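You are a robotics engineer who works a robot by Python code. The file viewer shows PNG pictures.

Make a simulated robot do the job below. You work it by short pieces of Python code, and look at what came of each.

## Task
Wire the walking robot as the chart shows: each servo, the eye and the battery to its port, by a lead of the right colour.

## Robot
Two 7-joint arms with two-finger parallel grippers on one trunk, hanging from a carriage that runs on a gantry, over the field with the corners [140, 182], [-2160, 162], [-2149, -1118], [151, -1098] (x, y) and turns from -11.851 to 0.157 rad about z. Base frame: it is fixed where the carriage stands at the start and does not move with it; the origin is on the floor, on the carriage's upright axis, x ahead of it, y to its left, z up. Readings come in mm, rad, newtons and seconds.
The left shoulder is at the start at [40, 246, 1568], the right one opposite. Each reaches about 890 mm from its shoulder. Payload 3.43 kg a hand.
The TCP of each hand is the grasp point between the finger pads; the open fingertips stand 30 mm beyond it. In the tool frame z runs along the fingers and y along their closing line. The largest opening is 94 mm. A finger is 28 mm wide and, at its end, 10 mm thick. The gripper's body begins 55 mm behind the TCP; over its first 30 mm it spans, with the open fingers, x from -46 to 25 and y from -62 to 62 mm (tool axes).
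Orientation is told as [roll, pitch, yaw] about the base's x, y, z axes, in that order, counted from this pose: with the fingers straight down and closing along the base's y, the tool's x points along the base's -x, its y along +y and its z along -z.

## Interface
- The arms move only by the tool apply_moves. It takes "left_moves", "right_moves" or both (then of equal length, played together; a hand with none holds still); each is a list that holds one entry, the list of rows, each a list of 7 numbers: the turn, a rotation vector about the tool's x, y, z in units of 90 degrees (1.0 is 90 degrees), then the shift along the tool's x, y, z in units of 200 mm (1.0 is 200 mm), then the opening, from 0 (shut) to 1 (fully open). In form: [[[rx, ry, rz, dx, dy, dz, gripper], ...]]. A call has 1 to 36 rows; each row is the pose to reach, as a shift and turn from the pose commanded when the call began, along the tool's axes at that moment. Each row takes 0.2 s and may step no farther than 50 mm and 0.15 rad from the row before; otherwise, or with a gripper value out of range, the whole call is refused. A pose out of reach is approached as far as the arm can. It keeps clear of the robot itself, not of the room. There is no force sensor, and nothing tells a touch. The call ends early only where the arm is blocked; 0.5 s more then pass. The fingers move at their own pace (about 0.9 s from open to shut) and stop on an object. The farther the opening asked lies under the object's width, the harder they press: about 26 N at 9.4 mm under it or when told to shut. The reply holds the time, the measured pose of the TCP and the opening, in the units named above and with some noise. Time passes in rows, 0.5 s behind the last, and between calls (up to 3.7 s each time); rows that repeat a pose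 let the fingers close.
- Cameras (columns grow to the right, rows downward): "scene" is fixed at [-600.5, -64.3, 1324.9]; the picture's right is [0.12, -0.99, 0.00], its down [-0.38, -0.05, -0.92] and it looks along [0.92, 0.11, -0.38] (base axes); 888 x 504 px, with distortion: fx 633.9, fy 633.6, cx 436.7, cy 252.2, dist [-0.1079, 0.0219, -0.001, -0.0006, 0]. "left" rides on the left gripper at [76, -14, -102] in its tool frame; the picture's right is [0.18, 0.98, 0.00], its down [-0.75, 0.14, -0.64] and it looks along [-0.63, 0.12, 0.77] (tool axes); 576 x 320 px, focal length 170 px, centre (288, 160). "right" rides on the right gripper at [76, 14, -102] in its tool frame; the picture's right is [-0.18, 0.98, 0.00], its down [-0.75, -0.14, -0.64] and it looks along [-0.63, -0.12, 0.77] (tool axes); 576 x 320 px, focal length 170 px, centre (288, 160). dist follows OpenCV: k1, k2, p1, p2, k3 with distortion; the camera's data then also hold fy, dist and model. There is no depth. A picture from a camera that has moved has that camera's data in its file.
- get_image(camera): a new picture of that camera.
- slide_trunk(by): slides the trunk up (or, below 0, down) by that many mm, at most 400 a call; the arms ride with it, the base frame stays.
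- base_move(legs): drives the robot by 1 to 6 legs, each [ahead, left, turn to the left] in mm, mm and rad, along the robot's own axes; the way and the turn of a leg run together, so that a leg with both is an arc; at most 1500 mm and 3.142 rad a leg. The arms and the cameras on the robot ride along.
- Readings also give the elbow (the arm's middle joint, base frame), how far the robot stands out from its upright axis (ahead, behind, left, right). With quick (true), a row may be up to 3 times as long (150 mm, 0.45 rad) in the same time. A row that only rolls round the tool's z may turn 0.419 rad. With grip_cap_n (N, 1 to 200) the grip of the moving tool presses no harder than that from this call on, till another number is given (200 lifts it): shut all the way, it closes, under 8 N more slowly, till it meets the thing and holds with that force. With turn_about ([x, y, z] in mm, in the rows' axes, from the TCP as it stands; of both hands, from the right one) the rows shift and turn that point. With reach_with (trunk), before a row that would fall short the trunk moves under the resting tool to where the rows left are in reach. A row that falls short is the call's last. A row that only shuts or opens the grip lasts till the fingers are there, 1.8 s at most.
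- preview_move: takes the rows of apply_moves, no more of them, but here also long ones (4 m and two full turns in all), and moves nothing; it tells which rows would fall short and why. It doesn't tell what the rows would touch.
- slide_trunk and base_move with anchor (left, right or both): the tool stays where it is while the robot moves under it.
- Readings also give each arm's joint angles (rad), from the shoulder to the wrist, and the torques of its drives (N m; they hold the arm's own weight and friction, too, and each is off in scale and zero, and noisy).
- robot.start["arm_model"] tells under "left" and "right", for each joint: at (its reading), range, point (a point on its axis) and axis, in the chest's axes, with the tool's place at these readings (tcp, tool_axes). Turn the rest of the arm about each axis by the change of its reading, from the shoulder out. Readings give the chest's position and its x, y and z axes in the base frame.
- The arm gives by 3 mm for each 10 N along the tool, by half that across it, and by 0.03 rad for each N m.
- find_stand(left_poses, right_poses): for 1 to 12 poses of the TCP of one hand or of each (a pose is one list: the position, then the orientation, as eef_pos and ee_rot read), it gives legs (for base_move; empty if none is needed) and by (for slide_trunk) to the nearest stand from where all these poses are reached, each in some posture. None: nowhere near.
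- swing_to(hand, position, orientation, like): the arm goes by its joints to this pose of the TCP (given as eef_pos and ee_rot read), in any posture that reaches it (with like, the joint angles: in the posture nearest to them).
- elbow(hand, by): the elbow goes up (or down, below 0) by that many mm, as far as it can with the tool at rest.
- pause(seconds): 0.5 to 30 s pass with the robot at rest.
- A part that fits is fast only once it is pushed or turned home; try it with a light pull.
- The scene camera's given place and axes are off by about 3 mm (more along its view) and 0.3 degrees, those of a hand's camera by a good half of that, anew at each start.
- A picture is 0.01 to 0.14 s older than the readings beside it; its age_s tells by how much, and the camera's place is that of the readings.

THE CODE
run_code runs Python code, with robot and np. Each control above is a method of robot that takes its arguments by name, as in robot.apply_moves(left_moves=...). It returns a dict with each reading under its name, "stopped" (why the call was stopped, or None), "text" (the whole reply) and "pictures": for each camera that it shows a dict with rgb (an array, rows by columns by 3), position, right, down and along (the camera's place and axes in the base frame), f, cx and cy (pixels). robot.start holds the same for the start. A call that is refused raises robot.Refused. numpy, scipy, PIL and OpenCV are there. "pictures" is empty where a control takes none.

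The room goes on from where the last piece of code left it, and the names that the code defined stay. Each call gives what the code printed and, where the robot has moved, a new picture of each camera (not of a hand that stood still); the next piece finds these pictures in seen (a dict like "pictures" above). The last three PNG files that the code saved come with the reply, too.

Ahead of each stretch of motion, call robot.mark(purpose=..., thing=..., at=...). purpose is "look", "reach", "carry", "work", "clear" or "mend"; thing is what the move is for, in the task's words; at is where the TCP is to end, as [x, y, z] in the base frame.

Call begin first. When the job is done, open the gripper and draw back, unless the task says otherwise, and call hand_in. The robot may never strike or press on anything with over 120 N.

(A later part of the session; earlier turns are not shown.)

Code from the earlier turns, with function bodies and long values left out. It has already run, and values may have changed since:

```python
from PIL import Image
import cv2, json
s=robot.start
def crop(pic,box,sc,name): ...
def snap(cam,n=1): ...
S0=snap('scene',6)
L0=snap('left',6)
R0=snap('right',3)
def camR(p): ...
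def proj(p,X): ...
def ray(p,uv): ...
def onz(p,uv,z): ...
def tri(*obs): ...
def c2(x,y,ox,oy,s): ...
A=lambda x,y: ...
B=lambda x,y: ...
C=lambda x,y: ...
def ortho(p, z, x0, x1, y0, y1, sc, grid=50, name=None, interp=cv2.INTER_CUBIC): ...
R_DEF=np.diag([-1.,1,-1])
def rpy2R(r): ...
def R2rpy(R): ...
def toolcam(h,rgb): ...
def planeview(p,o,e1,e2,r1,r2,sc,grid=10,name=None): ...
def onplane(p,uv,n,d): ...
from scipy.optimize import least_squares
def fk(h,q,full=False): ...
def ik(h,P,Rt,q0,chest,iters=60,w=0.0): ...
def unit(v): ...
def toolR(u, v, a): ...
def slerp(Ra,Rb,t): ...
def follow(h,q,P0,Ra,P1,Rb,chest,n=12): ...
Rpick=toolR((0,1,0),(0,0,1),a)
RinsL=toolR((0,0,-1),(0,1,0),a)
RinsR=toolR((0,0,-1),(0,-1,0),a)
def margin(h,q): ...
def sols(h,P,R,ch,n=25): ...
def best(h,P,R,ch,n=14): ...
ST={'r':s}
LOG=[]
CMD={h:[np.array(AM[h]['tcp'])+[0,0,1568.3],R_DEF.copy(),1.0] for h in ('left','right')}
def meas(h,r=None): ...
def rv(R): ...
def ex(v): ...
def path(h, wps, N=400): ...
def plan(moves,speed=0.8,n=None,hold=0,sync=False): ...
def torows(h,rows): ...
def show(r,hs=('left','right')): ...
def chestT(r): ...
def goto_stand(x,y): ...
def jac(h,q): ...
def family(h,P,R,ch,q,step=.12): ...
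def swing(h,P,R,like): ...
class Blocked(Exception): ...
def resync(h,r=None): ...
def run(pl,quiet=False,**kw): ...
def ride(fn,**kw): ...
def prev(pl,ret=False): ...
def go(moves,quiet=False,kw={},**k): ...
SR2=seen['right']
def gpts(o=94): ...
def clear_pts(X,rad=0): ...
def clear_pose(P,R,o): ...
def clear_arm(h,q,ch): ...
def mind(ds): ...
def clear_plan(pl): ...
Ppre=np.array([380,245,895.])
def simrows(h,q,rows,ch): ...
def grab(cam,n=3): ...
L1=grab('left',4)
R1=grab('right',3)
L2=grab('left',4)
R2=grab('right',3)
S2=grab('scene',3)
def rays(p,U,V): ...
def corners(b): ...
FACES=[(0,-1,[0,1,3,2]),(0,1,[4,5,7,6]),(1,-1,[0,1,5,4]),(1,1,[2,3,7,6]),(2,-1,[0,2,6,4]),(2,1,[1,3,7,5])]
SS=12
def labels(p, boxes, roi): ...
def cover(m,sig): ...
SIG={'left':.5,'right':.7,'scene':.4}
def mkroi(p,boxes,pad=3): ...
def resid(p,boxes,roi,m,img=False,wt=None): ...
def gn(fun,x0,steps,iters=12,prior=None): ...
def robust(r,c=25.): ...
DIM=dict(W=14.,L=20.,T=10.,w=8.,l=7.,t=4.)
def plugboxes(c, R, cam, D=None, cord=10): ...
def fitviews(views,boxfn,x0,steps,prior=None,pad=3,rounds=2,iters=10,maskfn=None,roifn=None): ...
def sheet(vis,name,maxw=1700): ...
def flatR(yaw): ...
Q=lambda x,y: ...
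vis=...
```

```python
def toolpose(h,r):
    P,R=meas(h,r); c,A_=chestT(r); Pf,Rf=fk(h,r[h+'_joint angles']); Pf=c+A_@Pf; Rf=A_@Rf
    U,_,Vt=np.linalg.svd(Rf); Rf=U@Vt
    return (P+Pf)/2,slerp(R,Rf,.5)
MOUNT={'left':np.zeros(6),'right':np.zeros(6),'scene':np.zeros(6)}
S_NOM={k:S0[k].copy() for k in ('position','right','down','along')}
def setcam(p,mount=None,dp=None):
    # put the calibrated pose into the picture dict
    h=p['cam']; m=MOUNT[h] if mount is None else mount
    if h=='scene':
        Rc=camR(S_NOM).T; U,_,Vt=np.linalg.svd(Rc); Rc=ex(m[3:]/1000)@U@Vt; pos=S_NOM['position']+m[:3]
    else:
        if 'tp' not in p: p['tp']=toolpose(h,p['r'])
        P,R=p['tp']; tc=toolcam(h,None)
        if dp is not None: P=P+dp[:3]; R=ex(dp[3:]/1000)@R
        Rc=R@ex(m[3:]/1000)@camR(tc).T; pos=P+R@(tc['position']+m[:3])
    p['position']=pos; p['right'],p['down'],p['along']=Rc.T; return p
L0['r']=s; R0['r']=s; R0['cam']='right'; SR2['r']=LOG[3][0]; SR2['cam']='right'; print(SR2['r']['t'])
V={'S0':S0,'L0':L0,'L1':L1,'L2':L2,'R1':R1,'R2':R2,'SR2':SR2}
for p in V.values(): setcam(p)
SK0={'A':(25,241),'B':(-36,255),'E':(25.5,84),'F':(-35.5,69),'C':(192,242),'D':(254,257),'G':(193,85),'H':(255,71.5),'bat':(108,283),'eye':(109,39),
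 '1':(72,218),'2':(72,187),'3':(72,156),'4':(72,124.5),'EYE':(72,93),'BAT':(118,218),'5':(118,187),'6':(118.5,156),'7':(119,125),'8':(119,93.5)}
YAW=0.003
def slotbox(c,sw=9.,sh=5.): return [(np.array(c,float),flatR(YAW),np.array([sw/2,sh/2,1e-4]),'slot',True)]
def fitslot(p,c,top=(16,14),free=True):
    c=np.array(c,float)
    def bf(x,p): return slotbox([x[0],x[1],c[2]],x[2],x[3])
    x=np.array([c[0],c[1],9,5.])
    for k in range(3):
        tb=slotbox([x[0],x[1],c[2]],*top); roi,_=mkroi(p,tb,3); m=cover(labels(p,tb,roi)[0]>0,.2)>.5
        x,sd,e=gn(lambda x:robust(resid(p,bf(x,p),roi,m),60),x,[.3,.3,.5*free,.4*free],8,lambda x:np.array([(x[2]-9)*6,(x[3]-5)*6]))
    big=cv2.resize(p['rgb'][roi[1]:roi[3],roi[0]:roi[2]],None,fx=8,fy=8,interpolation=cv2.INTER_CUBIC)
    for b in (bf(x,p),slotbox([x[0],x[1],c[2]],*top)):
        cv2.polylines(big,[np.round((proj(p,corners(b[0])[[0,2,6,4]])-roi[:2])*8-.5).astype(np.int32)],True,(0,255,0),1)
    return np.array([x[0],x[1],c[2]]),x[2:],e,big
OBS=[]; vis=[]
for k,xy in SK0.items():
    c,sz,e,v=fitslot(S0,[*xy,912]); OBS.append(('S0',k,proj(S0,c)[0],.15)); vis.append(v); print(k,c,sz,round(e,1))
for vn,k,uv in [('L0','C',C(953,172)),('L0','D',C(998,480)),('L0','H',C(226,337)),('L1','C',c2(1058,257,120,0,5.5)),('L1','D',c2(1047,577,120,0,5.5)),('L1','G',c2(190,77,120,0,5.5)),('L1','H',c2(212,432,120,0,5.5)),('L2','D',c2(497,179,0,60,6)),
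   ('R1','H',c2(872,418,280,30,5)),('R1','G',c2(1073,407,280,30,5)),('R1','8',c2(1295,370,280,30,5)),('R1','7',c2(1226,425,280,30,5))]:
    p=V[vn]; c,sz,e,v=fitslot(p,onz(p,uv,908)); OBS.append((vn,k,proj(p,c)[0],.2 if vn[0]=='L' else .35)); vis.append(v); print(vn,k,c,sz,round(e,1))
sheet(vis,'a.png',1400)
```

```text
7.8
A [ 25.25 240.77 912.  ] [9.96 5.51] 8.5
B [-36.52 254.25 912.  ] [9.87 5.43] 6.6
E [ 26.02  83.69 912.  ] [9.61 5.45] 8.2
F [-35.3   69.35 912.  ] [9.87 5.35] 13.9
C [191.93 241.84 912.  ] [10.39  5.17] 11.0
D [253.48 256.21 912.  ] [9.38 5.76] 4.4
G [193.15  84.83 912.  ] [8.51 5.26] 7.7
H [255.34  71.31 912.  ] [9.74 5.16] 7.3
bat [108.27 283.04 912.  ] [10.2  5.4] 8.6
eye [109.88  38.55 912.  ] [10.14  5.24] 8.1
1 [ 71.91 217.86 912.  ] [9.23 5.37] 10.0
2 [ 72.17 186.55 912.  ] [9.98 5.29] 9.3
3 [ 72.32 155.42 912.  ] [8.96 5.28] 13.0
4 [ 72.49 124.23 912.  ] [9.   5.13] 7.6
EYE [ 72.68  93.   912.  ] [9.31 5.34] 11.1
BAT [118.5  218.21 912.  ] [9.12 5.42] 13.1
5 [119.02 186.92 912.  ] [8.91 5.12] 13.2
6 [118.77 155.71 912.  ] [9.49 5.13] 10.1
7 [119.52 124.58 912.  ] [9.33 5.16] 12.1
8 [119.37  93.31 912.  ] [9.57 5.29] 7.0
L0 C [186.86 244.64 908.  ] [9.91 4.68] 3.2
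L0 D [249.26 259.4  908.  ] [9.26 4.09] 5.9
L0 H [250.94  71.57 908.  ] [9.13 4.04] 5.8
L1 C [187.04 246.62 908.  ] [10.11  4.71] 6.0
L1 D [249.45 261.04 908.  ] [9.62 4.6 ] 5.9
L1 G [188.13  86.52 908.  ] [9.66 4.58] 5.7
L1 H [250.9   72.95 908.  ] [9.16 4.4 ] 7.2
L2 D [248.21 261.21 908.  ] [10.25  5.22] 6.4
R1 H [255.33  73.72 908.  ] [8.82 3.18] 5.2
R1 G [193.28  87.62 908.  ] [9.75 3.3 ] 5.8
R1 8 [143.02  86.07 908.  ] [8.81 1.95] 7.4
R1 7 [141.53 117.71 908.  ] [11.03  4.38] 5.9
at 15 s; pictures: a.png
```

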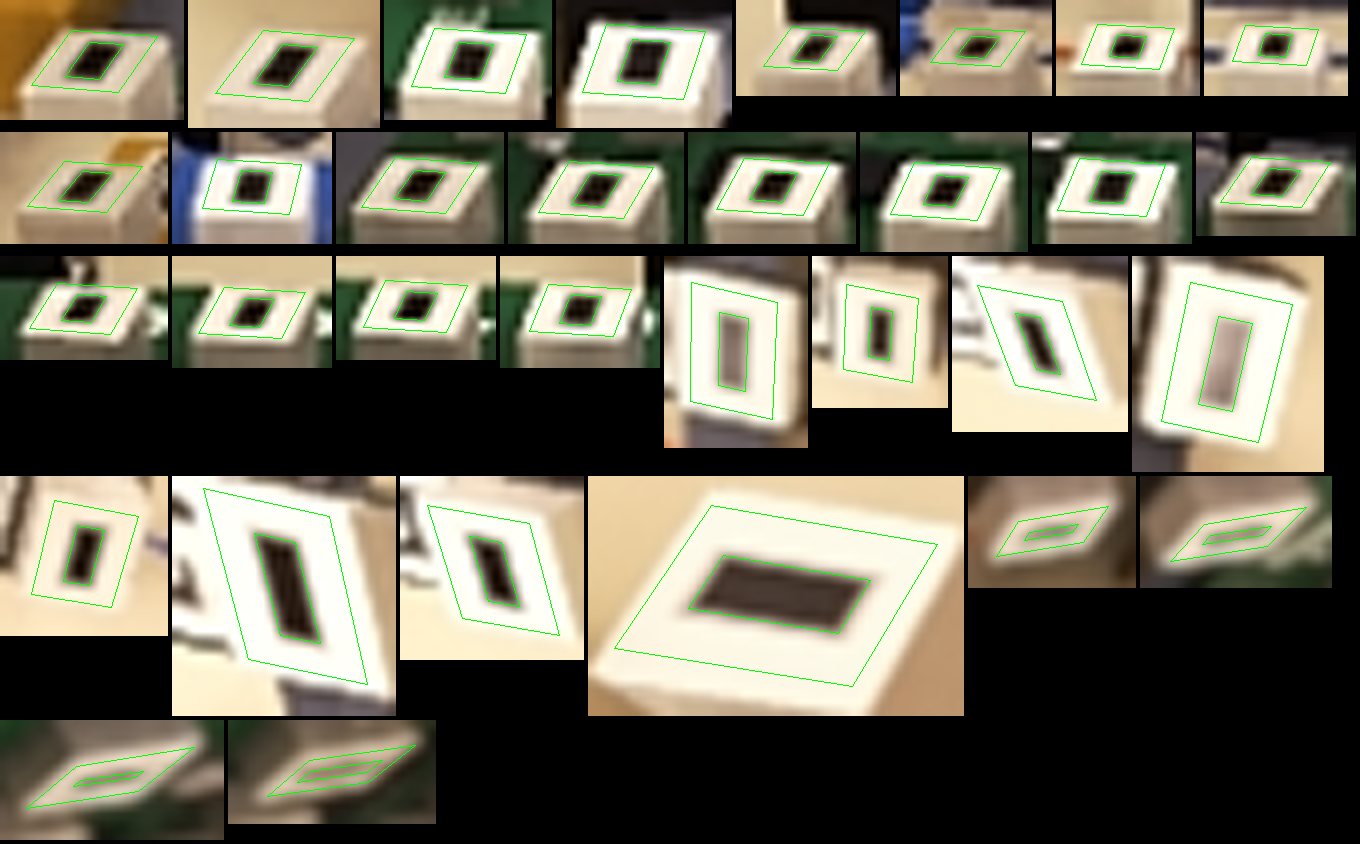

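```python
DIM=dict(W=13.5,L=20.,T=7.5,w=7.5,l=7.,t=4.)
Z=lambda x,y:c2(x,y,280,30,5); Y=lambda x,y:c2(x,y,120,0,5.5); W2=lambda x,y:c2(x,y,200,0,3.5)
PO={'S0':{'o1L':A(385,127),'redL':A(767,175),'o2L':A(228,207),'b1L':A(518,286),'b2L':A(256,313),'b4L':A(112,744),'o3R':B(855,636),'b1R':B(962,387),'o1R':B(500,119),'redR':B(707,211),'o2R':B(363,263)},
'L0':{'o1L':C(1183,1069),'redL':C(1022,1028),'o2L':C(1234,1012),'b1L':C(1104,946),'b2L':C(1209,929),'b3L':C(1208,876),'b4L':C(1208,541),'o3R':C(353,602),'b3R':C(485,771),'b1R':C(407,829),'o3L':C(1042,664),'o4L':C(1108,360),'wL':C(1056,770),'wR':C(511,697)},
'L1':{'o4L':Y(1103,424),'b4L':Y(1181,600),'o3L':Y(989,720),'o3R':Y(282,662),'wL':Y(987,820),'b3L':Y(1128,917),'b2L':Y(1120,967),'b1L':Y(1010,982),'o2L':Y(1132,1044)},
'L2':{'b4L':Q(91,252),'b1L':Q(977,456),'b3L':Q(770,265),'b2L':Q(894,267),'o2L':Q(1081,225),'wL':Q(556,521),'o1L':np.array([398.5,113]),'redL':np.array([396.5,166])},
'R1':{'o3R':Z(520,238),'b1R':Z(268,284),'b3R':Z(362,325),'wR':Z(448,335),'redR':Z(143,398),'o1R':Z(102,462),'b4R':Z(912,145),'o4R':Z(1152,116),'b4L':Z(629,553),'o3L':Z(539,525)},
'R2':{'o3R':W2(355,362),'b1R':W2(135,386),'b3R':W2(235,421),'wR':W2(313,428),'redR':W2(48,468),'o1R':W2(31,515),'b4R':W2(638,316),'o4R':W2(785,308)}}
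YW={'o4L':-.3,'b4L':-.15,'b4R':np.pi-.2,'o4R':np.pi-.25}
vis=[]; OBS=[o for o in OBS if o[1] in SK0]
for vn,d in PO.items():
    p=V[vn]
    for k,uv in d.items():
        c=onz(p,uv,824); yw=YW.get(k,0 if k[-1]=='L' else np.pi)
        x,sd,e,v=fitviews([p],lambda x,p:plugboxes(np.array([x[0],x[1],824]),flatR(x[2]),p['position']),[c[0],c[1],yw],[.4,.4,.04],prior=lambda x:np.array([(x[2]-yw)*150]),pad=2,rounds=1,iters=6)
        u2=proj(p,[x[0],x[1],824])[0]; OBS.append((vn,k,u2,.35 if vn[0]!='R' else .45)); vis.append(cv2.resize(v[0],None,fx=.5,fy=.5,interpolation=cv2.INTER_AREA))
        if np.abs(u2-uv).max()>.8: print(vn,k,u2-uv)
sheet(vis,'a.png')
def BA(verbose=True):
    global PT,ZP
    keys=sorted({o[1] for o in OBS}); plugs=[k for k in keys if k not in SK0]; hv=[v for v in V if V[v]['cam']!='scene']
    x0=[*MOUNT['left'],*MOUNT['right'],*MOUNT['scene'],823.,907.,899.]+[0.]*(6*len(hv))
    for k in keys:
        o=[o for o in OBS if o[1]==k][0]; x0+=list(onz(V[o[0]],o[2],823 if k in plugs else 905))
    n0=21+6*len(hv); byv={v:[o for o in OBS if o[0]==v] for v in V}
    def f(x,rep=False):
        M={'left':x[:6],'right':x[6:12],'scene':x[12:18]}; X=x[n0:].reshape(-1,3); res=[]
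        for v,p in V.items():
            if not byv[v]: continue
            dp=x[21+6*hv.index(v):27+6*hv.index(v)] if v in hv else None; q=setcam(dict(p),M[p['cam']],dp)
            d=proj(q,X[[keys.index(o[1]) for o in byv[v]]])-np.array([o[2] for o in byv[v]]); sg=np.array([o[3] for o in byv[v]])[:,None]
            if rep: print(v,'rms',np.sqrt((d**2).mean()).round(2),dp,[(o[1],e.round(1)) for o,e in zip(byv[v],d) if np.abs(e).max()>.7])
            res.append(robust(d/sg,2.))
        res+=[x[:12]/np.tile([1.2,1.2,1.2,2.5,2.5,2.5],2),x[12:18]/[4,3,3,5,5,5],x[21:n0]/np.tile([.5,.5,.5,1.2,1.2,1.2],len(hv))]
        res.append([(X[i,2]-(x[18] if k in plugs else x[19] if k in 'ABCDEFGH' else x[20] if k not in('bat','eye') else 905))/(.15 if k not in('bat','eye') else 10) for i,k in enumerate(keys)])
        return np.concatenate(res)
    so=least_squares(f,np.array(x0),x_scale=1.,diff_step=None,max_nfev=25); x=so.x; sd=np.sqrt(np.diag(np.linalg.inv(so.jac.T@so.jac)))
    f(x,verbose); MOUNT['left'],MOUNT['right'],MOUNT['scene']=x[:6],x[6:12],x[12:18]
    print('mount',MOUNT,'sd',sd[:18]); print('z plug/servo/board',x[18:21],sd[18:21]); ZP=x[18:21]
    for v,p in V.items(): setcam(p,None,x[21+6*hv.index(v):27+6*hv.index(v)] if v in hv else None)
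    PT={k:x[n0+3*i:n0+3*i+3] for i,k in enumerate(keys)}
BA()
for k,v in PT.items(): print(k,v)
```

```text
L0 o3R [0.84 0.12]
R1 wR [-0.16 -0.84]
R1 b4R [-1.09  0.22]
R1 o4R [-1.2  -1.07]
R2 b1R [ 0.86 -0.26]
R2 b3R [ 0.83 -0.47]
R2 wR [-0.09 -0.95]
R2 redR [0.83 0.32]
R2 o4R [-0.77 -1.13]
S0 rms 0.05 None []
L0 rms 0.07 [ 0.27  0.33 -0.25  0.45  0.2  -0.18] []
L1 rms 0.08 [ 0.26 -0.28 -0.06 -0.03 -0.56  0.37] []
L2 rms 0.03 [-0.21  0.08  0.15  0.13  0.11  0.07] []
R1 rms 0.1 [ 0.01 -0.09 -0.03 -0.2   0.03 -0.02] []
R2 rms 0.12 [-0.24 -0.04  0.21  0.18  0.14  0.33] []
mount {'left': array([-2.05, -0.91,  1.75, -0.82, -1.32, -0.15]), 'right': array([ 0.12,  1.21, -1.19, -1.66, -0.22, -1.39]), 'scene': array([-5.08, -0.36, -0.76,  1.24,  1.09,  2.01])} sd [0.68 0.74 0.77 1.55 1.56 1.62 0.87 0.9  0.93 1.78 1.89 1.6  2.06 1.77 1.5  1.21 1.24 1.65]
z plug/servo/board [824.05 908.88 901.11] [1.05 0.88 0.95]
1 [ 81.66 226.05 901.11]
2 [ 81.91 193.98 901.11]
3 [ 82.07 162.1  901.11]
4 [ 82.25 130.17 901.11]
5 [129.78 194.43 901.11]
6 [129.52 162.46 901.11]
7 [129.91 130.49 901.18]
8 [130.48  98.67 901.04]
A [ 22.22 243.7  908.88]
B [-39.77 257.19 908.88]
BAT [129.25 226.48 901.11]
C [189.37 245.03 908.89]
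D [251.14 259.52 908.86]
E [ 23.01  85.77 908.88]
EYE [ 82.44  98.2  901.11]
F [-38.49  71.26 908.88]
G [190.58  87.16 908.88]
H [252.66  73.67 908.89]
b1L [472.84 310.96 824.05]
b1R [462.44  10.78 824.06]
b2L [454.21 357.77 824.06]
b3L [424.26 351.58 824.05]
b3R [426.22  51.08 824.07]
b4L [282.82 323.48 824.06]
b4R [237.18  27.05 824.05]
bat [112.14 289.59 905.  ]
eye [113.74  41.54 905.  ]
o1L [547.51 362.74 824.05]
o1R [581.44 114.69 824.05]
o2L [504.04 381.13 824.05]
o2R [506.94 130.54 824.05]
o3L [339.35 270.64 824.05]
o3R [361.43  21.16 824.05]
o4L [234.07 281.03 824.05]
o4R [170.54  39.1  824.05]
redL [532.83 277.35 824.05]
redR [539.85  66.93 824.06]
wL [382.16 279.7  824.05]
wR [389.59  69.01 824.04]
at 15 s; pictures: a.png
```

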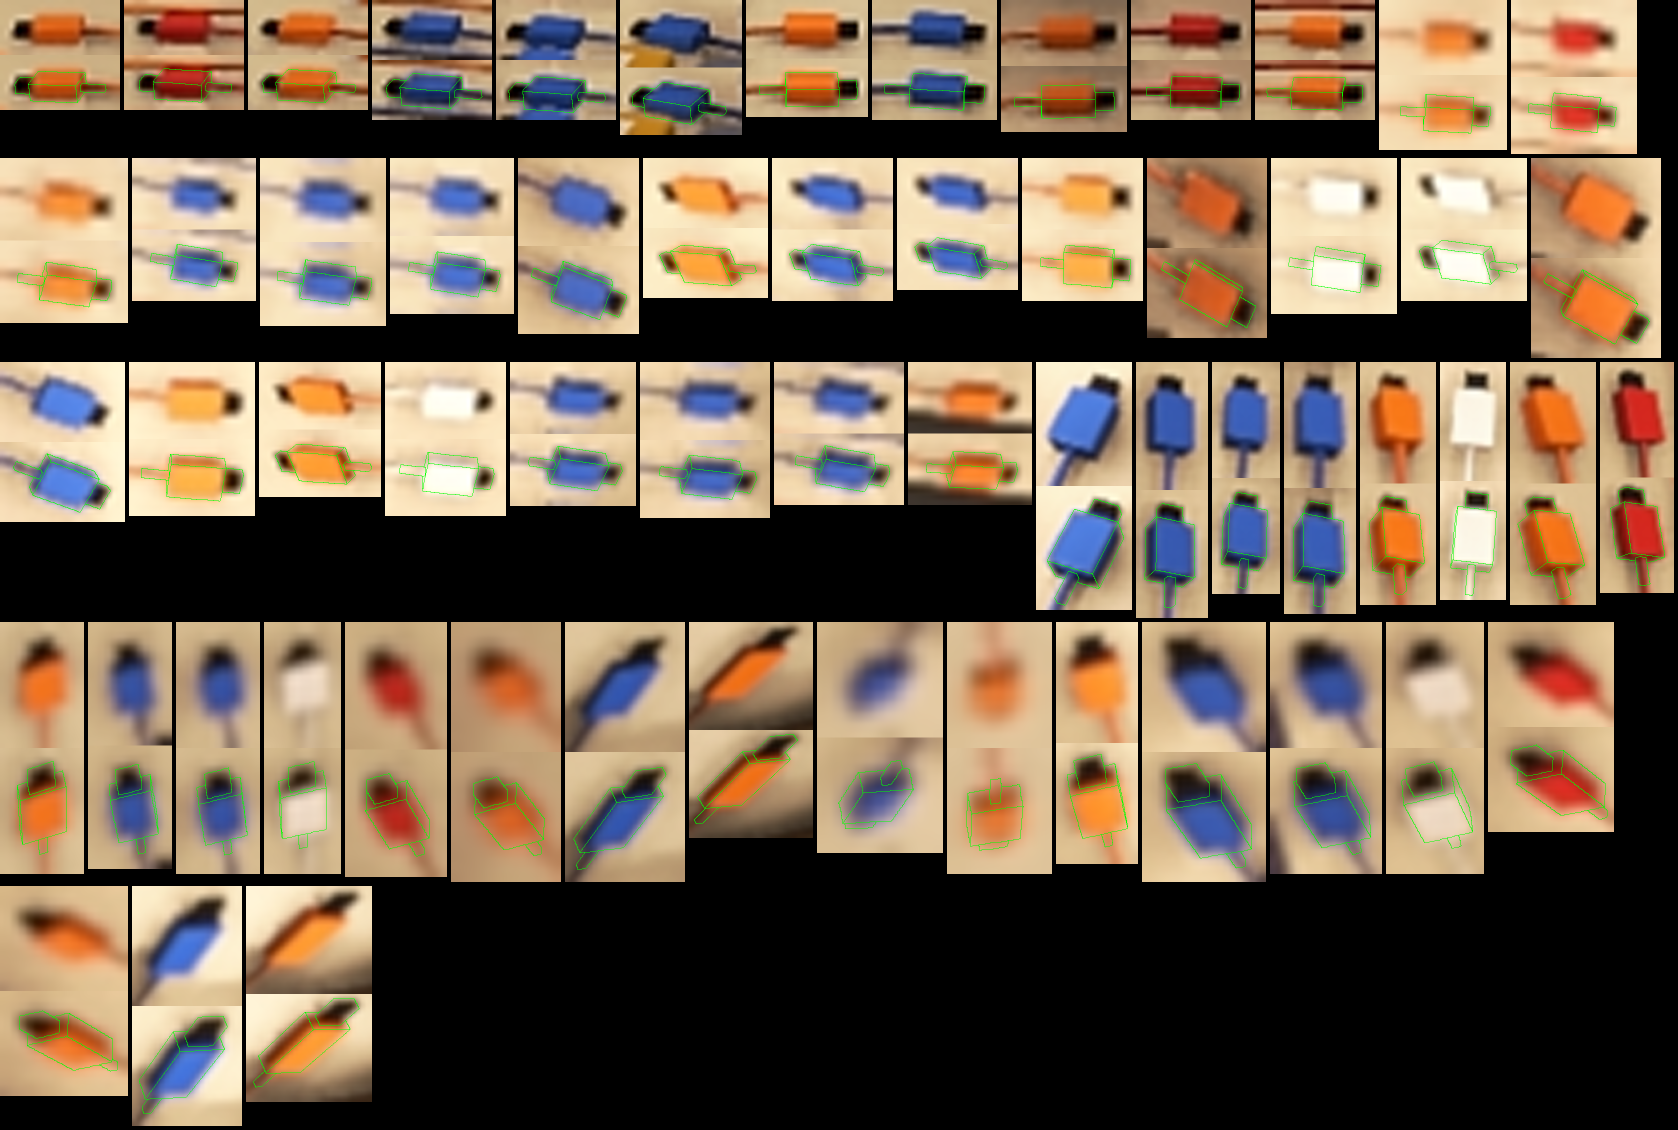

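```python
def overlay(p,polys,roi,sc,name=None,col=(0,255,0)):
    roi=[int(v) for v in roi]; H,W=p['rgb'].shape[:2]; roi=[max(roi[0],0),max(roi[1],0),min(roi[2],W),min(roi[3],H)]
    big=cv2.resize(p['rgb'][roi[1]:roi[3],roi[0]:roi[2]],None,fx=sc,fy=sc,interpolation=cv2.INTER_CUBIC)
    for X in polys: cv2.polylines(big,[np.round(((proj(p,X)-roi[:2])*sc-.5)*8).astype(np.int32)],True,col,1,cv2.LINE_AA,3)
    if name: Image.fromarray(big).save(name)
    return big
def boxpolys(bs,p=None):
    out=[]
    for b in bs:
        c=corners(b); oc=None if p is None else b[1].T@(p['position']-b[0])
        out+=[c[idx] for ax,sg,idx in FACES if oc is None or sg*oc[ax]>b[2][ax]]
    return out
def fingerboxes(P,R,o): return [(P+R@[0,sy*(o/2+5),16.5],R,np.array([14,5,13.5]),'f%d'%sy) for sy in (-1,1)]
def around(p,X,w,h=None):
    u=proj(p,X)[0]; h=h or w; return (u[0]-w,u[1]-h,u[0]+w,u[1]+h)
ims=[]
for p,h in ((L2,'left'),(R2,'right')):
    P,R=p['tp']; q=setcam(dict(p)); ims.append(overlay(q,boxpolys(fingerboxes(P,R,p['r'][h+'_opening']),q),around(q,P+R@[0,0,20],55,35),8))
sheet(ims,'a.png',1800)
setcam(S2); ims=[]
for p,h in ((L2,'left'),(R2,'right')):
    P,R=p['tp']; ims.append(overlay(S2,boxpolys(fingerboxes(P,R,p['r'][h+'_opening']),S2),around(S2,P+R@[0,0,10],25,25),16))
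sheet(ims,'b.png',1800)
```

```text
at 15 s; pictures: a.png, b.png
```

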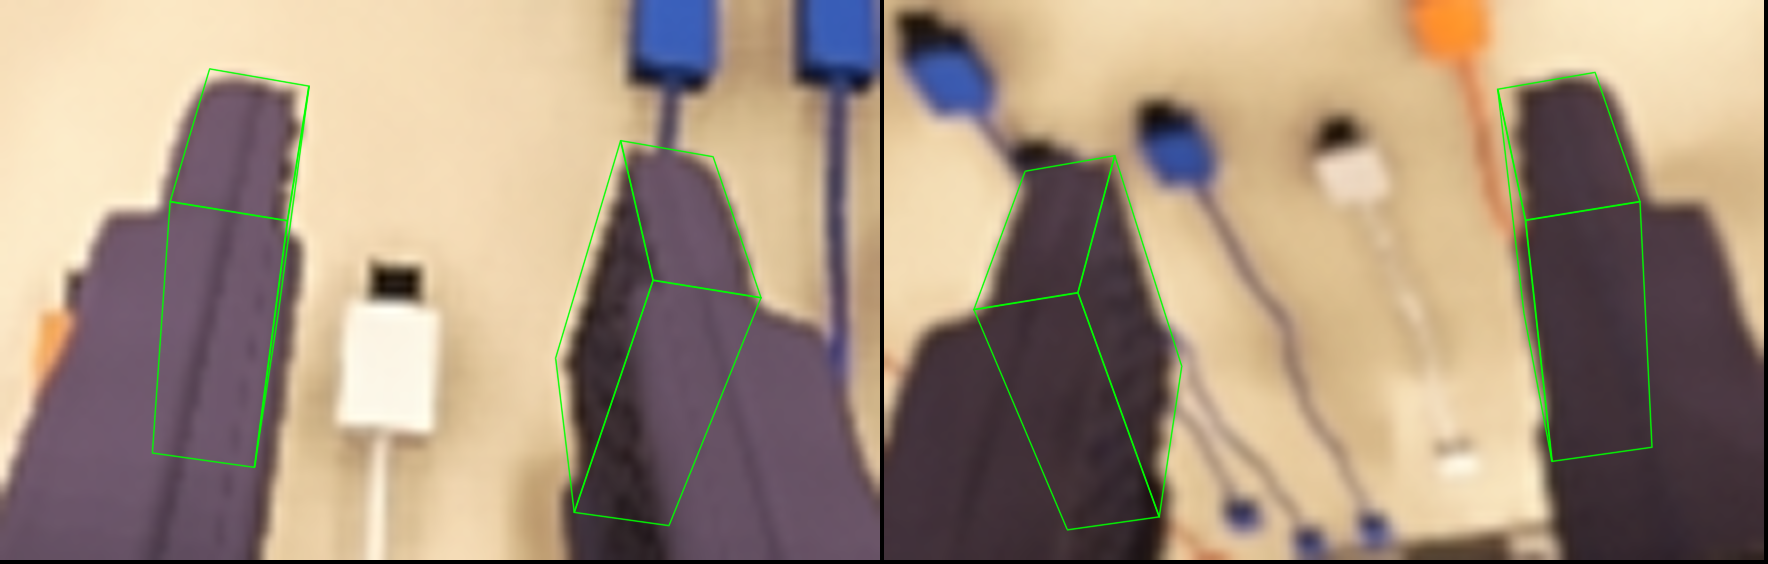

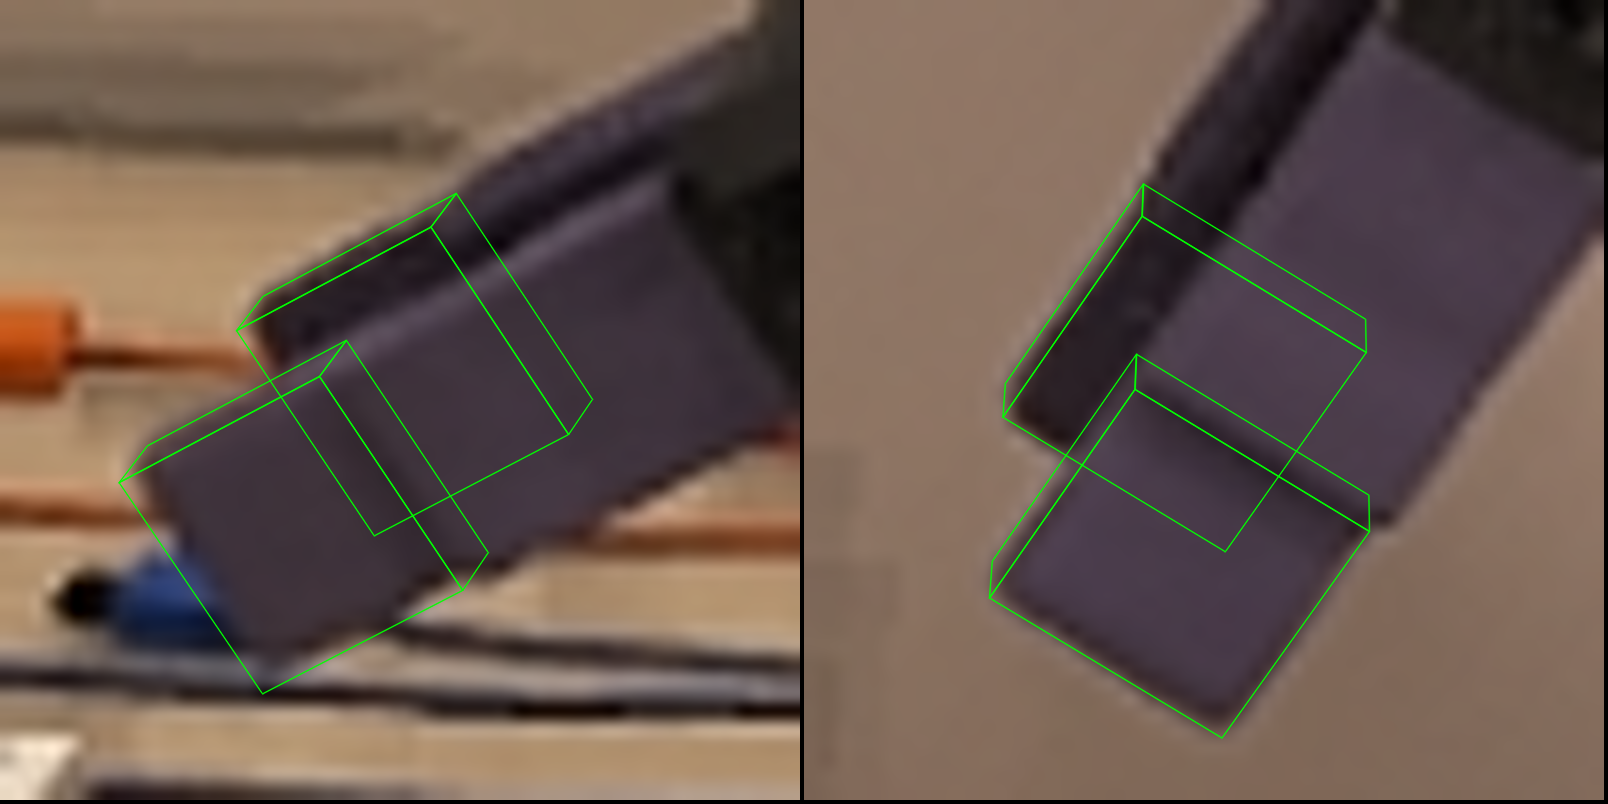

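```python
ZT=820.3; AL=np.radians(60)
def resync(h,r=None):
    P,R=toolpose(h,r or ST['r']); CMD[h][0]=P; CMD[h][1]=R
_grab=grab
def grab(cam,n=2): return setcam(_grab(cam,n))
def fitflat(p,c,yw,z=None):
    z=z or ZT+DIM['T']/2
    x,sd,e,v=fitviews([p],lambda x,p:plugboxes(np.array([x[0],x[1],z]),flatR(x[2]),p['position']),[c[0],c[1],yw],[.3,.3,.03],pad=2,rounds=2,iters=8)
    return np.array([x[0],x[1],z]),x[2],v
def pickpose(c,yw,u0,h=.8,a=AL):
    u=flatR(yw)[:,1]; R=toolR(u,(0,0,1),a); c1=np.array([c[0],c[1],ZT+h])+u*u0
    return c1-R@[-14,0,30],R
c,yw,v=fitflat(setcam(dict(L2)),PT['wL'],0.02); print(c,yw)
P,R=pickpose(c,yw,-3.5); resync('left'); print(P,CMD['left'][0])
robot.mark(purpose='reach',thing='white lead',at=P.tolist())
pl=plan({'left':[(P+[0,0,20],R,28),(P,R,28)]},speed=.35); print(len(pl['left']),clear_plan(pl),prev(pl))
r=run(pl); print(r['left_joint torques'],L2['r']['left_joint torques'])
L3=grab('left',3); S3=grab('scene',2); R3=grab('right',2)
P,R=L3['tp']; print('c1',P+R@[-14,0,30])
c3,yw3,v=fitflat(L3,c,yw); print(c3,yw3,'in tool',R.T@(c3-P))
sheet(v+[overlay(L3,boxpolys(fingerboxes(P,R,r['left_opening']),L3),around(L3,P+R@[0,0,20],50,35),8)],'a.png')
```

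```text
[382.36 279.25 824.05] 0.02730172392620707
[382.97 256.77 848.22] [381.42 245.41 896.25]
5 {'left': {'table': 1, 'wallx': 192, 'wally': 295, 'sill': 263, 'walker': 45, 'chart': 97}} every row is in reach
left [381.6 257.6 847.8] err [-1.37  0.83 -0.42] rot err [ 3. -3.  1.] open 28.6 q [0.422, 0.314, -1.232, 0.862, -0.124, -1.67, -0.469] el [186.4, 242.6, 1202.9]
t 16.4 chest [0.5, -78.7, 1502.0] stopped None
[12.89, 1.96, 3.29, 4.54, 0.41, -0.84, 0.01] [12.38, 3.02, 4.57, 5.4, 0.37, -0.8, -0.06]
c1 [381.17 276.1  820.36]
[382.53 279.44 824.05] 0.03216410776646595 in tool [-9.16  1.47 31.01]
at 16 s; pictures: scene, left, a.png
```

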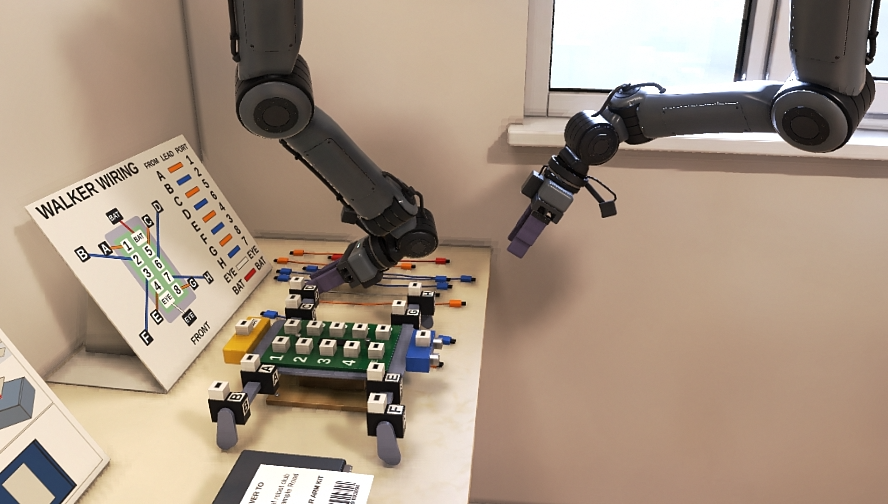

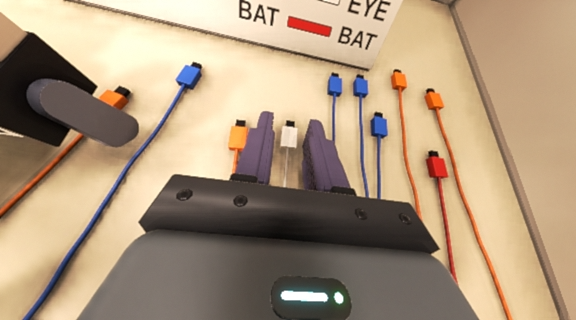

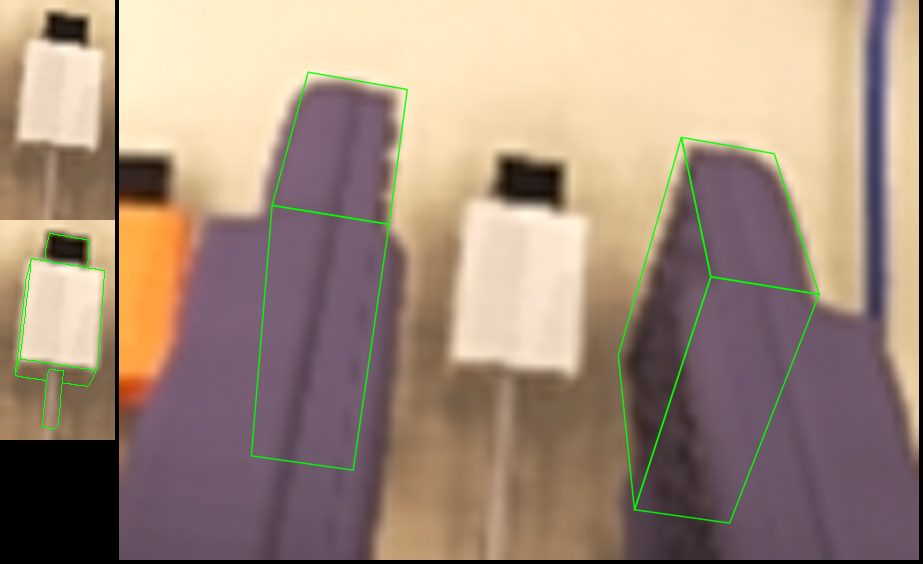

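```python
def grip(h,mm,n=1,**kw):
    return run({h:[(CMD[h][0],CMD[h][1],mm/94)]*n},quiet=True,**kw)
r=grip('left',0); print(r['left_opening'],r['t'])
L4=grab('left',3); P,R=L4['tp']
c4,yw4,v=fitflat(L4,c3-[1.3,0,0],yw3); print(c4,yw4,'in tool',R.T@(c4-P))
HELD={'left':R.T@(c4-P)*[1,0,1]}
sheet(v+[overlay(L4,boxpolys(fingerboxes(P,R,r['left_opening']),L4),around(L4,P+R@[0,0,20],50,35),8)],'a.png')
def liftpath(c1,c2_,Rstart,zend,yoff=35,g=None):
    g=HELD['left'] if g is None else g; D=np.linalg.norm(c1-c2_); e=unit((c1-c2_)*[1,1,0]); w=[]
    end=np.array([c2_[0],c2_[1]+yoff,zend])
    for ph,rad,t in [(7,1.,0.0),(22,.96,.2),(42,.92,.5),(62,.9,.8)]:
        pc=c2_+D*rad*(e*np.cos(np.radians(ph))+np.array([0,0,1])*np.sin(np.radians(ph))); R=slerp(Rstart,RinsL,t); w.append((pc-R@g,R))
    w.append((end-RinsL@g,RinsL)); return w
resync('left')
pl=plan({'left':liftpath(c4,PT['wR'],CMD['left'][1],1065)},speed=.6); print(len(pl['left']),clear_plan(pl),prev(pl))
qs,cl,w,pts=simrows('left',np.array(r['left_joint angles']),pl['left'],r['chest position']); print(qs[-1],cl,pts[3])
```

```text
13.0 17.2
[381.77 279.49 824.05] 0.08222794738619994 in tool [-8.89  0.55 31.5 ]
24 {'left': {'table': 7, 'wallx': 188, 'wally': 291, 'sill': 219, 'walker': 46, 'chart': 99}} left hand would fall short: row 22, 23, 24 (row 22: the arm would meet the robot's body; short by 11.0 mm and 0.035 rad; another posture of the arm reaches the last pose; with reach_with the robot looks for a place from which the rows are in reach)
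[-0.02 -0.37  0.29  1.99  0.34 -1.98 -2.18] {'table': 62, 'wallx': 200, 'wally': 193, 'sill': 188, 'walker': 64, 'chart': 161} [  64.05   52.9  1182.5 ]
at 17 s; pictures: scene, left, a.png
```

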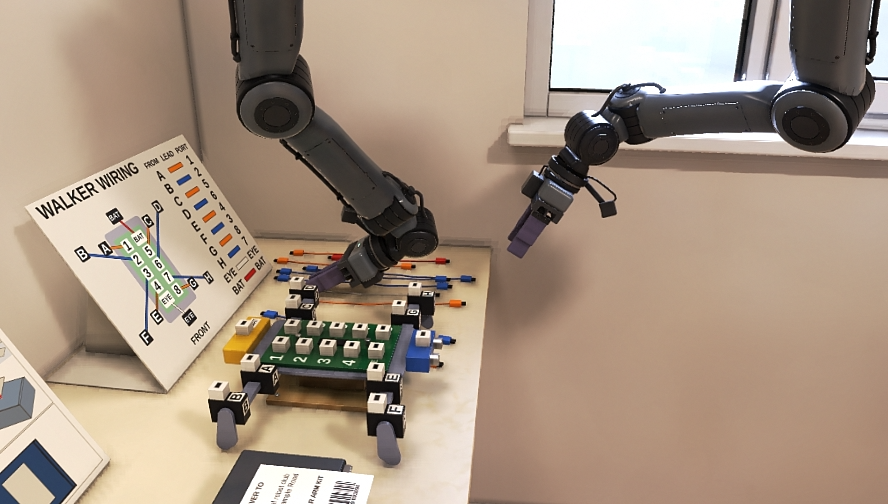

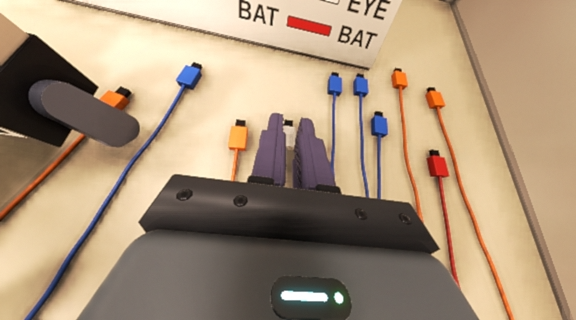

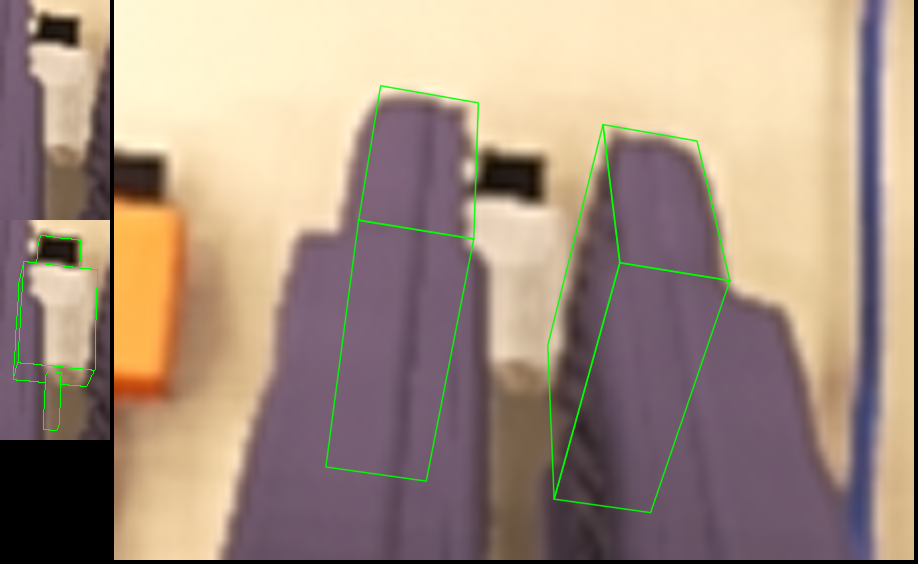

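```python
def liftpath(c1,c2_,Rstart,end,Rend,g=None):
    g=HELD['left'] if g is None else g; D=np.linalg.norm(c1-c2_); e=unit((c1-c2_)*[1,1,0]); w=[]; end=np.array(end,float)
    phe=np.degrees(np.arctan2(end[2]-c2_[2],(end-c2_)@e))
    for ph,rad,t in [(7,1.,0.0),(.3*phe,.96,.2),(.55*phe,.93,.5),(.8*phe,.92,.8)]:
        pc=c2_+D*rad*(e*np.cos(np.radians(ph))+np.array([0,0,1])*np.sin(np.radians(ph))); R=slerp(Rstart,Rend,t); w.append((pc-R@g,R))
    w.append((end-Rend@g,Rend)); return w
qn=np.array(ST['r']['left_joint angles']); chn=np.array(ST['r']['chest position'])
for end,f in [((389,104,1065),1),((389,140,1065),1),((389,180,1065),1),((389,104,1065),.8),((389,104,1065),.66),((389,104,1150),.66),((389,104,1150),.5),((440,104,1065),1)]:
    pl=plan({'left':liftpath(c4,PT['wR'],CMD['left'][1],end,slerp(Rpick,RinsL,f))},speed=.6)
    qs,cl,w,pts=simrows('left',qn,pl['left'],chn); print(end,f,len(pl['left']),prev(pl)[:110],'| sim',qs[-1],qs[-4:,1])
P,R=fk('left',qn)
pl=plan({'left':liftpath(c4,PT['wR'],CMD['left'][1],(389,104,1065),RinsL)},speed=.6)
for qq,pts in family('left',P+chn,R,chn,qn,.3):
    if qq[1]>.05:
        qs,cl,w,p2=simrows('left',qq,pl['left'],chn); print(pts[3].round(),qq,'->',qs[-1],p2[3].round())
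```

```text
(389, 104, 1065) 1 24 left hand would fall short: row 22, 23, 24 (row 22: the arm would meet the robot's body; short by 8.0 mm and 0 | sim [-0.02 -0.37  0.29  1.99  0.34 -1.98 -2.18] [-0.36 -0.37 -0.37 -0.37]
(389, 140, 1065) 1 24 left hand would fall short: row 22, 23, 24 (row 22: the arm would meet the robot's body; short by 12.0 mm and  | sim [ 0.02 -0.37  0.4   1.97  0.28 -1.98 -2.22] [-0.36 -0.37 -0.37 -0.37]
(389, 180, 1065) 1 24 left hand would fall short: row 22, 23, 24 (row 22: the arm would meet the robot's body; short by 15.0 mm and  | sim [ 0.08 -0.37  0.55  1.94  0.19 -1.98 -2.25] [-0.36 -0.37 -0.37 -0.37]
(389, 104, 1065) 0.8 20 every row is in reach | sim [-0.08 -0.22  0.09  2.06 -0.   -1.98 -1.68] [-0.11 -0.19 -0.2  -0.22]
(389, 104, 1065) 0.66 17 every row is in reach | sim [-0.07  0.02 -0.17  2.06  0.   -1.98 -1.4 ] [0.13 0.05 0.04 0.02]
(389, 104, 1150) 0.66 20 left hand would fall short: row 16, 17, 18, 19, 20 (row 16: joint 6 at its end (1 is at the shoulder); short b | sim [-0.17 -0.04 -0.08  2.25 -0.16 -1.98 -1.35] [ 0.17 -0.01  0.12 -0.04]
(389, 104, 1150) 0.5 18 left hand would fall short: row 13, 14, 15, 16, 17, 18 (row 13: joint 6 at its end (1 is at the shoulder); sho | sim [-0.14  0.25 -0.27  2.23 -0.12 -1.98 -1.14] [0.4  0.27 0.4  0.25]
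(440, 104, 1065) 1 24 left hand would fall short: row 22, 23, 24 (row 22: the arm would meet the robot's body; short by 8.0 mm and 0 | sim [ 0.15 -0.37  0.38  1.83  0.22 -1.98 -2.09] [-0.37 -0.37 -0.37 -0.37]
[ 241.  177. 1227.] [ 0.61  0.12 -1.37  0.44 -1.05 -1.41  0.4 ] -> [-0.02 -0.37  0.29  1.99  0.34 -1.98 -2.18] [  63.   53. 1182.]
[ 228.  200. 1220.] [ 0.56  0.18 -1.26  0.57 -0.93 -1.53  0.26] -> [-0.02 -0.37  0.29  1.99  0.34 -1.98 -2.18] [  63.   53. 1182.]
[ 214.  219. 1214.] [ 0.51  0.24 -1.2   0.69 -0.77 -1.6   0.09] -> [-0.02 -0.37  0.29  1.99  0.34 -1.98 -2.18] [  63.   53. 1182.]
[ 201.  232. 1209.] [ 0.47  0.28 -1.18  0.77 -0.57 -1.64 -0.09] -> [-0.02 -0.37  0.29  1.99  0.34 -1.98 -2.18] [  63.   53. 1182.]
[ 192.  240. 1206.] [ 0.44  0.3  -1.2   0.83 -0.35 -1.66 -0.29] -> [-0.02 -0.37  0.29  1.99  0.34 -1.98 -2.18] [  63.   53. 1182.]
[ 182.  242. 1202.] [ 0.41  0.31 -1.26  0.86  0.1  -1.67 -0.67] -> [-0.02 -0.37  0.29  1.99  0.34 -1.98 -2.18] [  63.   53. 1182.]
[ 179.  236. 1199.] [ 0.4   0.29 -1.3   0.84  0.32 -1.66 -0.86] -> [-0.02 -0.37  0.29  1.99  0.34 -1.98 -2.18] [  63.   53. 1182.]
[ 178.  225. 1196.] [ 0.4   0.26 -1.32  0.78  0.54 -1.64 -1.05] -> [-0.02 -0.37  0.29  1.99  0.34 -1.98 -2.18] [  63.   53. 1182.]
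[ 176.  207. 1192.] [ 0.39  0.21 -1.32  0.7   0.75 -1.61 -1.23] -> [-0.02 -0.37  0.29  1.99  0.34 -1.98 -2.18] [  63.   53. 1182.]
[ 175.  184. 1190.] [ 0.38  0.14 -1.28  0.58  0.92 -1.54 -1.41] -> [-0.02 -0.37  0.29  1.99  0.34 -1.98 -2.18] [  63.   53. 1182.]
[ 176.  156. 1190.] [ 0.37  0.05 -1.18  0.46  1.04 -1.42 -1.55] -> [-0.02 -0.37  0.29  1.99  0.34 -1.98 -2.18] [  63.   53. 1182.]
at 17 s; pictures: scene
```

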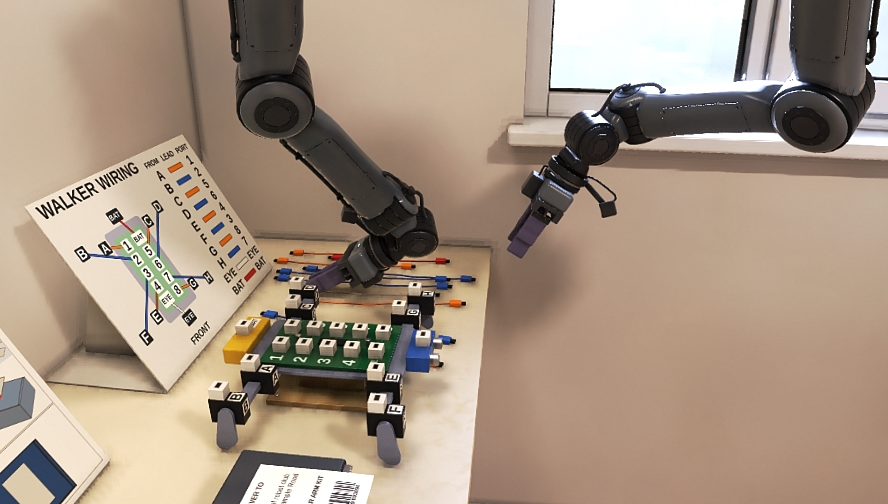

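```python
def wp(pc,R,g): return (np.array(pc,float)-R@g,R)
g=HELD['left']; Rs=CMD['left'][1]
for nm,w in {'early':[((382,277,845),0),((383,262,880),.45),((385,235,915),.9),((387,190,975),1),((389,104,1065),1)],
             'earlier':[((382,278,840),0),((383,270,860),.5),((385,255,880),1),((387,190,975),1),((389,104,1065),1)],
             'early hi':[((382,278,840),0),((383,270,860),.5),((385,255,880),1),((387,190,975),1),((389,104,1160),1)]}.items():
    pl=plan({'left':[wp(pc,slerp(Rs,RinsL,f),g) for pc,f in w]},speed=.7)
    qs,cl,w_,pts=simrows('left',qn,pl['left'],chn); print(nm,len(pl['left']),clear_plan(pl),prev(pl)[:150]); print(qs[::3])
for P in [(389,104,1065),(389,104,1160)]:
    P=wp(P,RinsL,g)[0]; m,q,pts=best('left',P,RinsL,chn,25)
    for qq,pts in family('left',P,RinsL,chn,q,.4): print('  ',qq,'el',pts[3].round())
    print()
```

```text
early 26 {'left': {'table': 8, 'wallx': 189, 'wally': 195, 'sill': 219, 'walker': 47, 'chart': 88}} every row is in reach
[[ 0.42  0.33 -1.22  0.91 -0.13 -1.7  -0.48]
 [ 0.3   0.48 -0.99  1.26 -0.18 -1.71 -0.57]
 [ 0.11  0.51 -0.65  1.46 -0.24 -1.6  -0.73]
 [-0.07  0.37 -0.22  1.57 -0.37 -1.51 -0.95]
 [-0.1   0.1   0.22  1.59 -0.57 -1.5  -1.2 ]
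 [ 0.06 -0.17  0.68  1.55 -0.76 -1.61 -1.47]
 [ 0.29 -0.33  1.08  1.53 -0.82 -1.83 -1.72]
 [ 0.11 -0.37  0.61  1.81  0.18 -1.98 -2.3 ]
 [-0.01 -0.37  0.31  1.98  0.33 -1.98 -2.19]]
earlier 29 {'left': {'table': 9, 'wallx': 189, 'wally': 157, 'sill': 219, 'walker': 47, 'chart': 31}} every row is in reach
[[ 0.42  0.33 -1.22  0.91 -0.13 -1.7  -0.48]
 [ 0.3   0.47 -0.99  1.23 -0.18 -1.67 -0.57]
 [ 0.11  0.5  -0.64  1.41 -0.26 -1.54 -0.72]
 [-0.05  0.38 -0.22  1.49 -0.43 -1.43 -0.9 ]
 [-0.07  0.15  0.23  1.48 -0.69 -1.4  -1.1 ]
 [ 0.08 -0.05  0.68  1.36 -0.97 -1.49 -1.28]
 [ 0.32 -0.11  1.14  1.16 -1.15 -1.69 -1.45]
 [ 0.49 -0.29  1.42  1.36 -1.23 -1.97 -1.52]
 [ 0.11 -0.37  0.61  1.81  0.18 -1.98 -2.3 ]
 [-0.01 -0.37  0.31  1.98  0.33 -1.98 -2.19]]
early hi 32 {'left': {'table': 9, 'wallx': 189, 'wally': 157, 'sill': 242, 'walker': 47, 'chart': 30}} every row is in reach
[[ 0.42  0.33 -1.22  0.91 -0.13 -1.7  -0.48]
 [ 0.3   0.47 -0.99  1.22 -0.18 -1.67 -0.57]
 [ 0.12  0.5  -0.65  1.41 -0.26 -1.55 -0.71]
 [-0.05  0.39 -0.23  1.49 -0.42 -1.43 -0.9 ]
 [-0.07  0.16  0.21  1.48 -0.68 -1.4  -1.09]
 [ 0.08 -0.04  0.67  1.36 -0.96 -1.48 -1.27]
 [ 0.3  -0.11  1.12  1.17 -1.14 -1.68 -1.44]
 [ 0.47 -0.27  1.4   1.33 -1.23 -1.94 -1.51]
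 [ 0.13 -0.37  0.65  1.8   0.14 -1.98 -2.3 ]
 [ 0.   -0.37  0.37  2.01  0.29 -1.98 -2.2 ]
 [-0.07 -0.37  0.17  2.19  0.29 -1.98 -2.01]]
   [ 1.76  0.92 -2.48  1.99 -0.39  0.14  0.94] el [ 262.  425. 1519.]
   [ 1.58  1.02 -2.21  1.98 -0.57  0.11  0.86] el [ 240.  442. 1484.]
   [ 1.36  1.07 -1.92  1.97 -0.72  0.07  0.8 ] el [ 222.  451. 1453.]
   [ 0.91  1.08 -1.34  1.94 -0.98 -0.01  0.7 ] el [ 191.  453. 1394.]
   [ 0.69  1.04 -1.04  1.93 -1.11 -0.07  0.65] el [ 177.  446. 1361.]
   [ 0.49  0.95 -0.76  1.91 -1.26 -0.14  0.6 ] el [ 162.  432. 1325.]

   [ 1.97  1.05 -2.39  2.14 -0.63  0.21  1.02] el [ 222.  451. 1554.]
   [ 1.76  1.13 -2.1   2.14 -0.79  0.18  0.98] el [ 211.  462. 1518.]
   [ 1.53  1.16 -1.81  2.13 -0.92  0.15  0.94] el [ 202.  467. 1487.]
   [ 1.05  1.15 -1.23  2.11 -1.15  0.08  0.88] el [ 189.  465. 1429.]
   [ 0.82  1.1  -0.94  2.09 -1.28  0.04  0.85] el [ 183.  457. 1395.]
   [ 0.63  1.   -0.67  2.07 -1.44 -0.02  0.82] el [ 178.  442. 1356.]
at 17 s; pictures: scene
```

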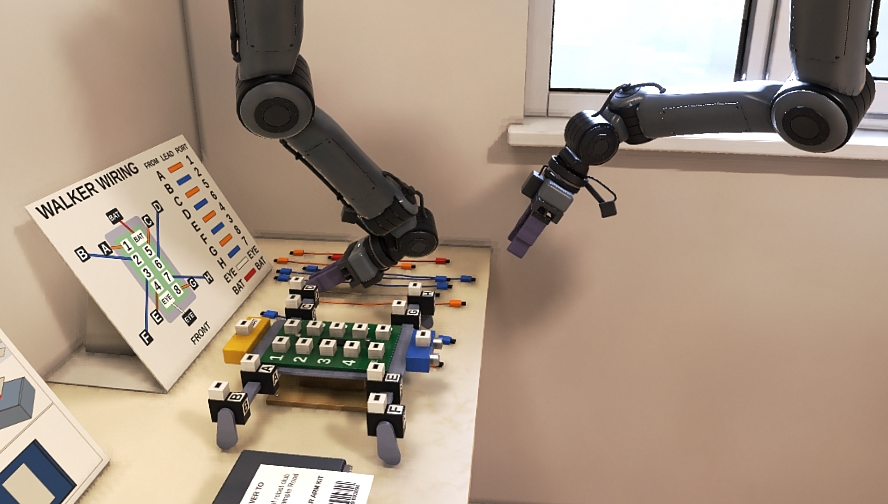

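```python
w=[((382,277,845),0),((383,260,880),.45),((385,228,915),.9),((387,180,975),1),((389,104,1065),1)]
robot.mark(purpose='carry',thing='white lead',at=wp(w[-1][0],RinsL,g)[0].tolist())
r=go({'left':[wp(pc,slerp(Rs,RinsL,f),g) for pc,f in w]},speed=.7)
L5=grab('left'); R5=grab('right'); S5=grab('scene')
crop(S5,(310,100,500,320),5,'a.png'); crop(R5,(200,60,400,220),6,'b.png')
```

```text
left [ 386.   127.5 1087.4] err [-3.    0.06 -0.43] rot err [-0. -6.  5.] open 12.9 q [0.482, 0.965, -0.761, 1.916, -1.244, -0.143, 0.597] el [157.5, 433.3, 1327.2]
t 23.7 chest [0.6, -78.5, 1502.1] stopped None
at 24 s; pictures: scene, left, a.png, b.png
```

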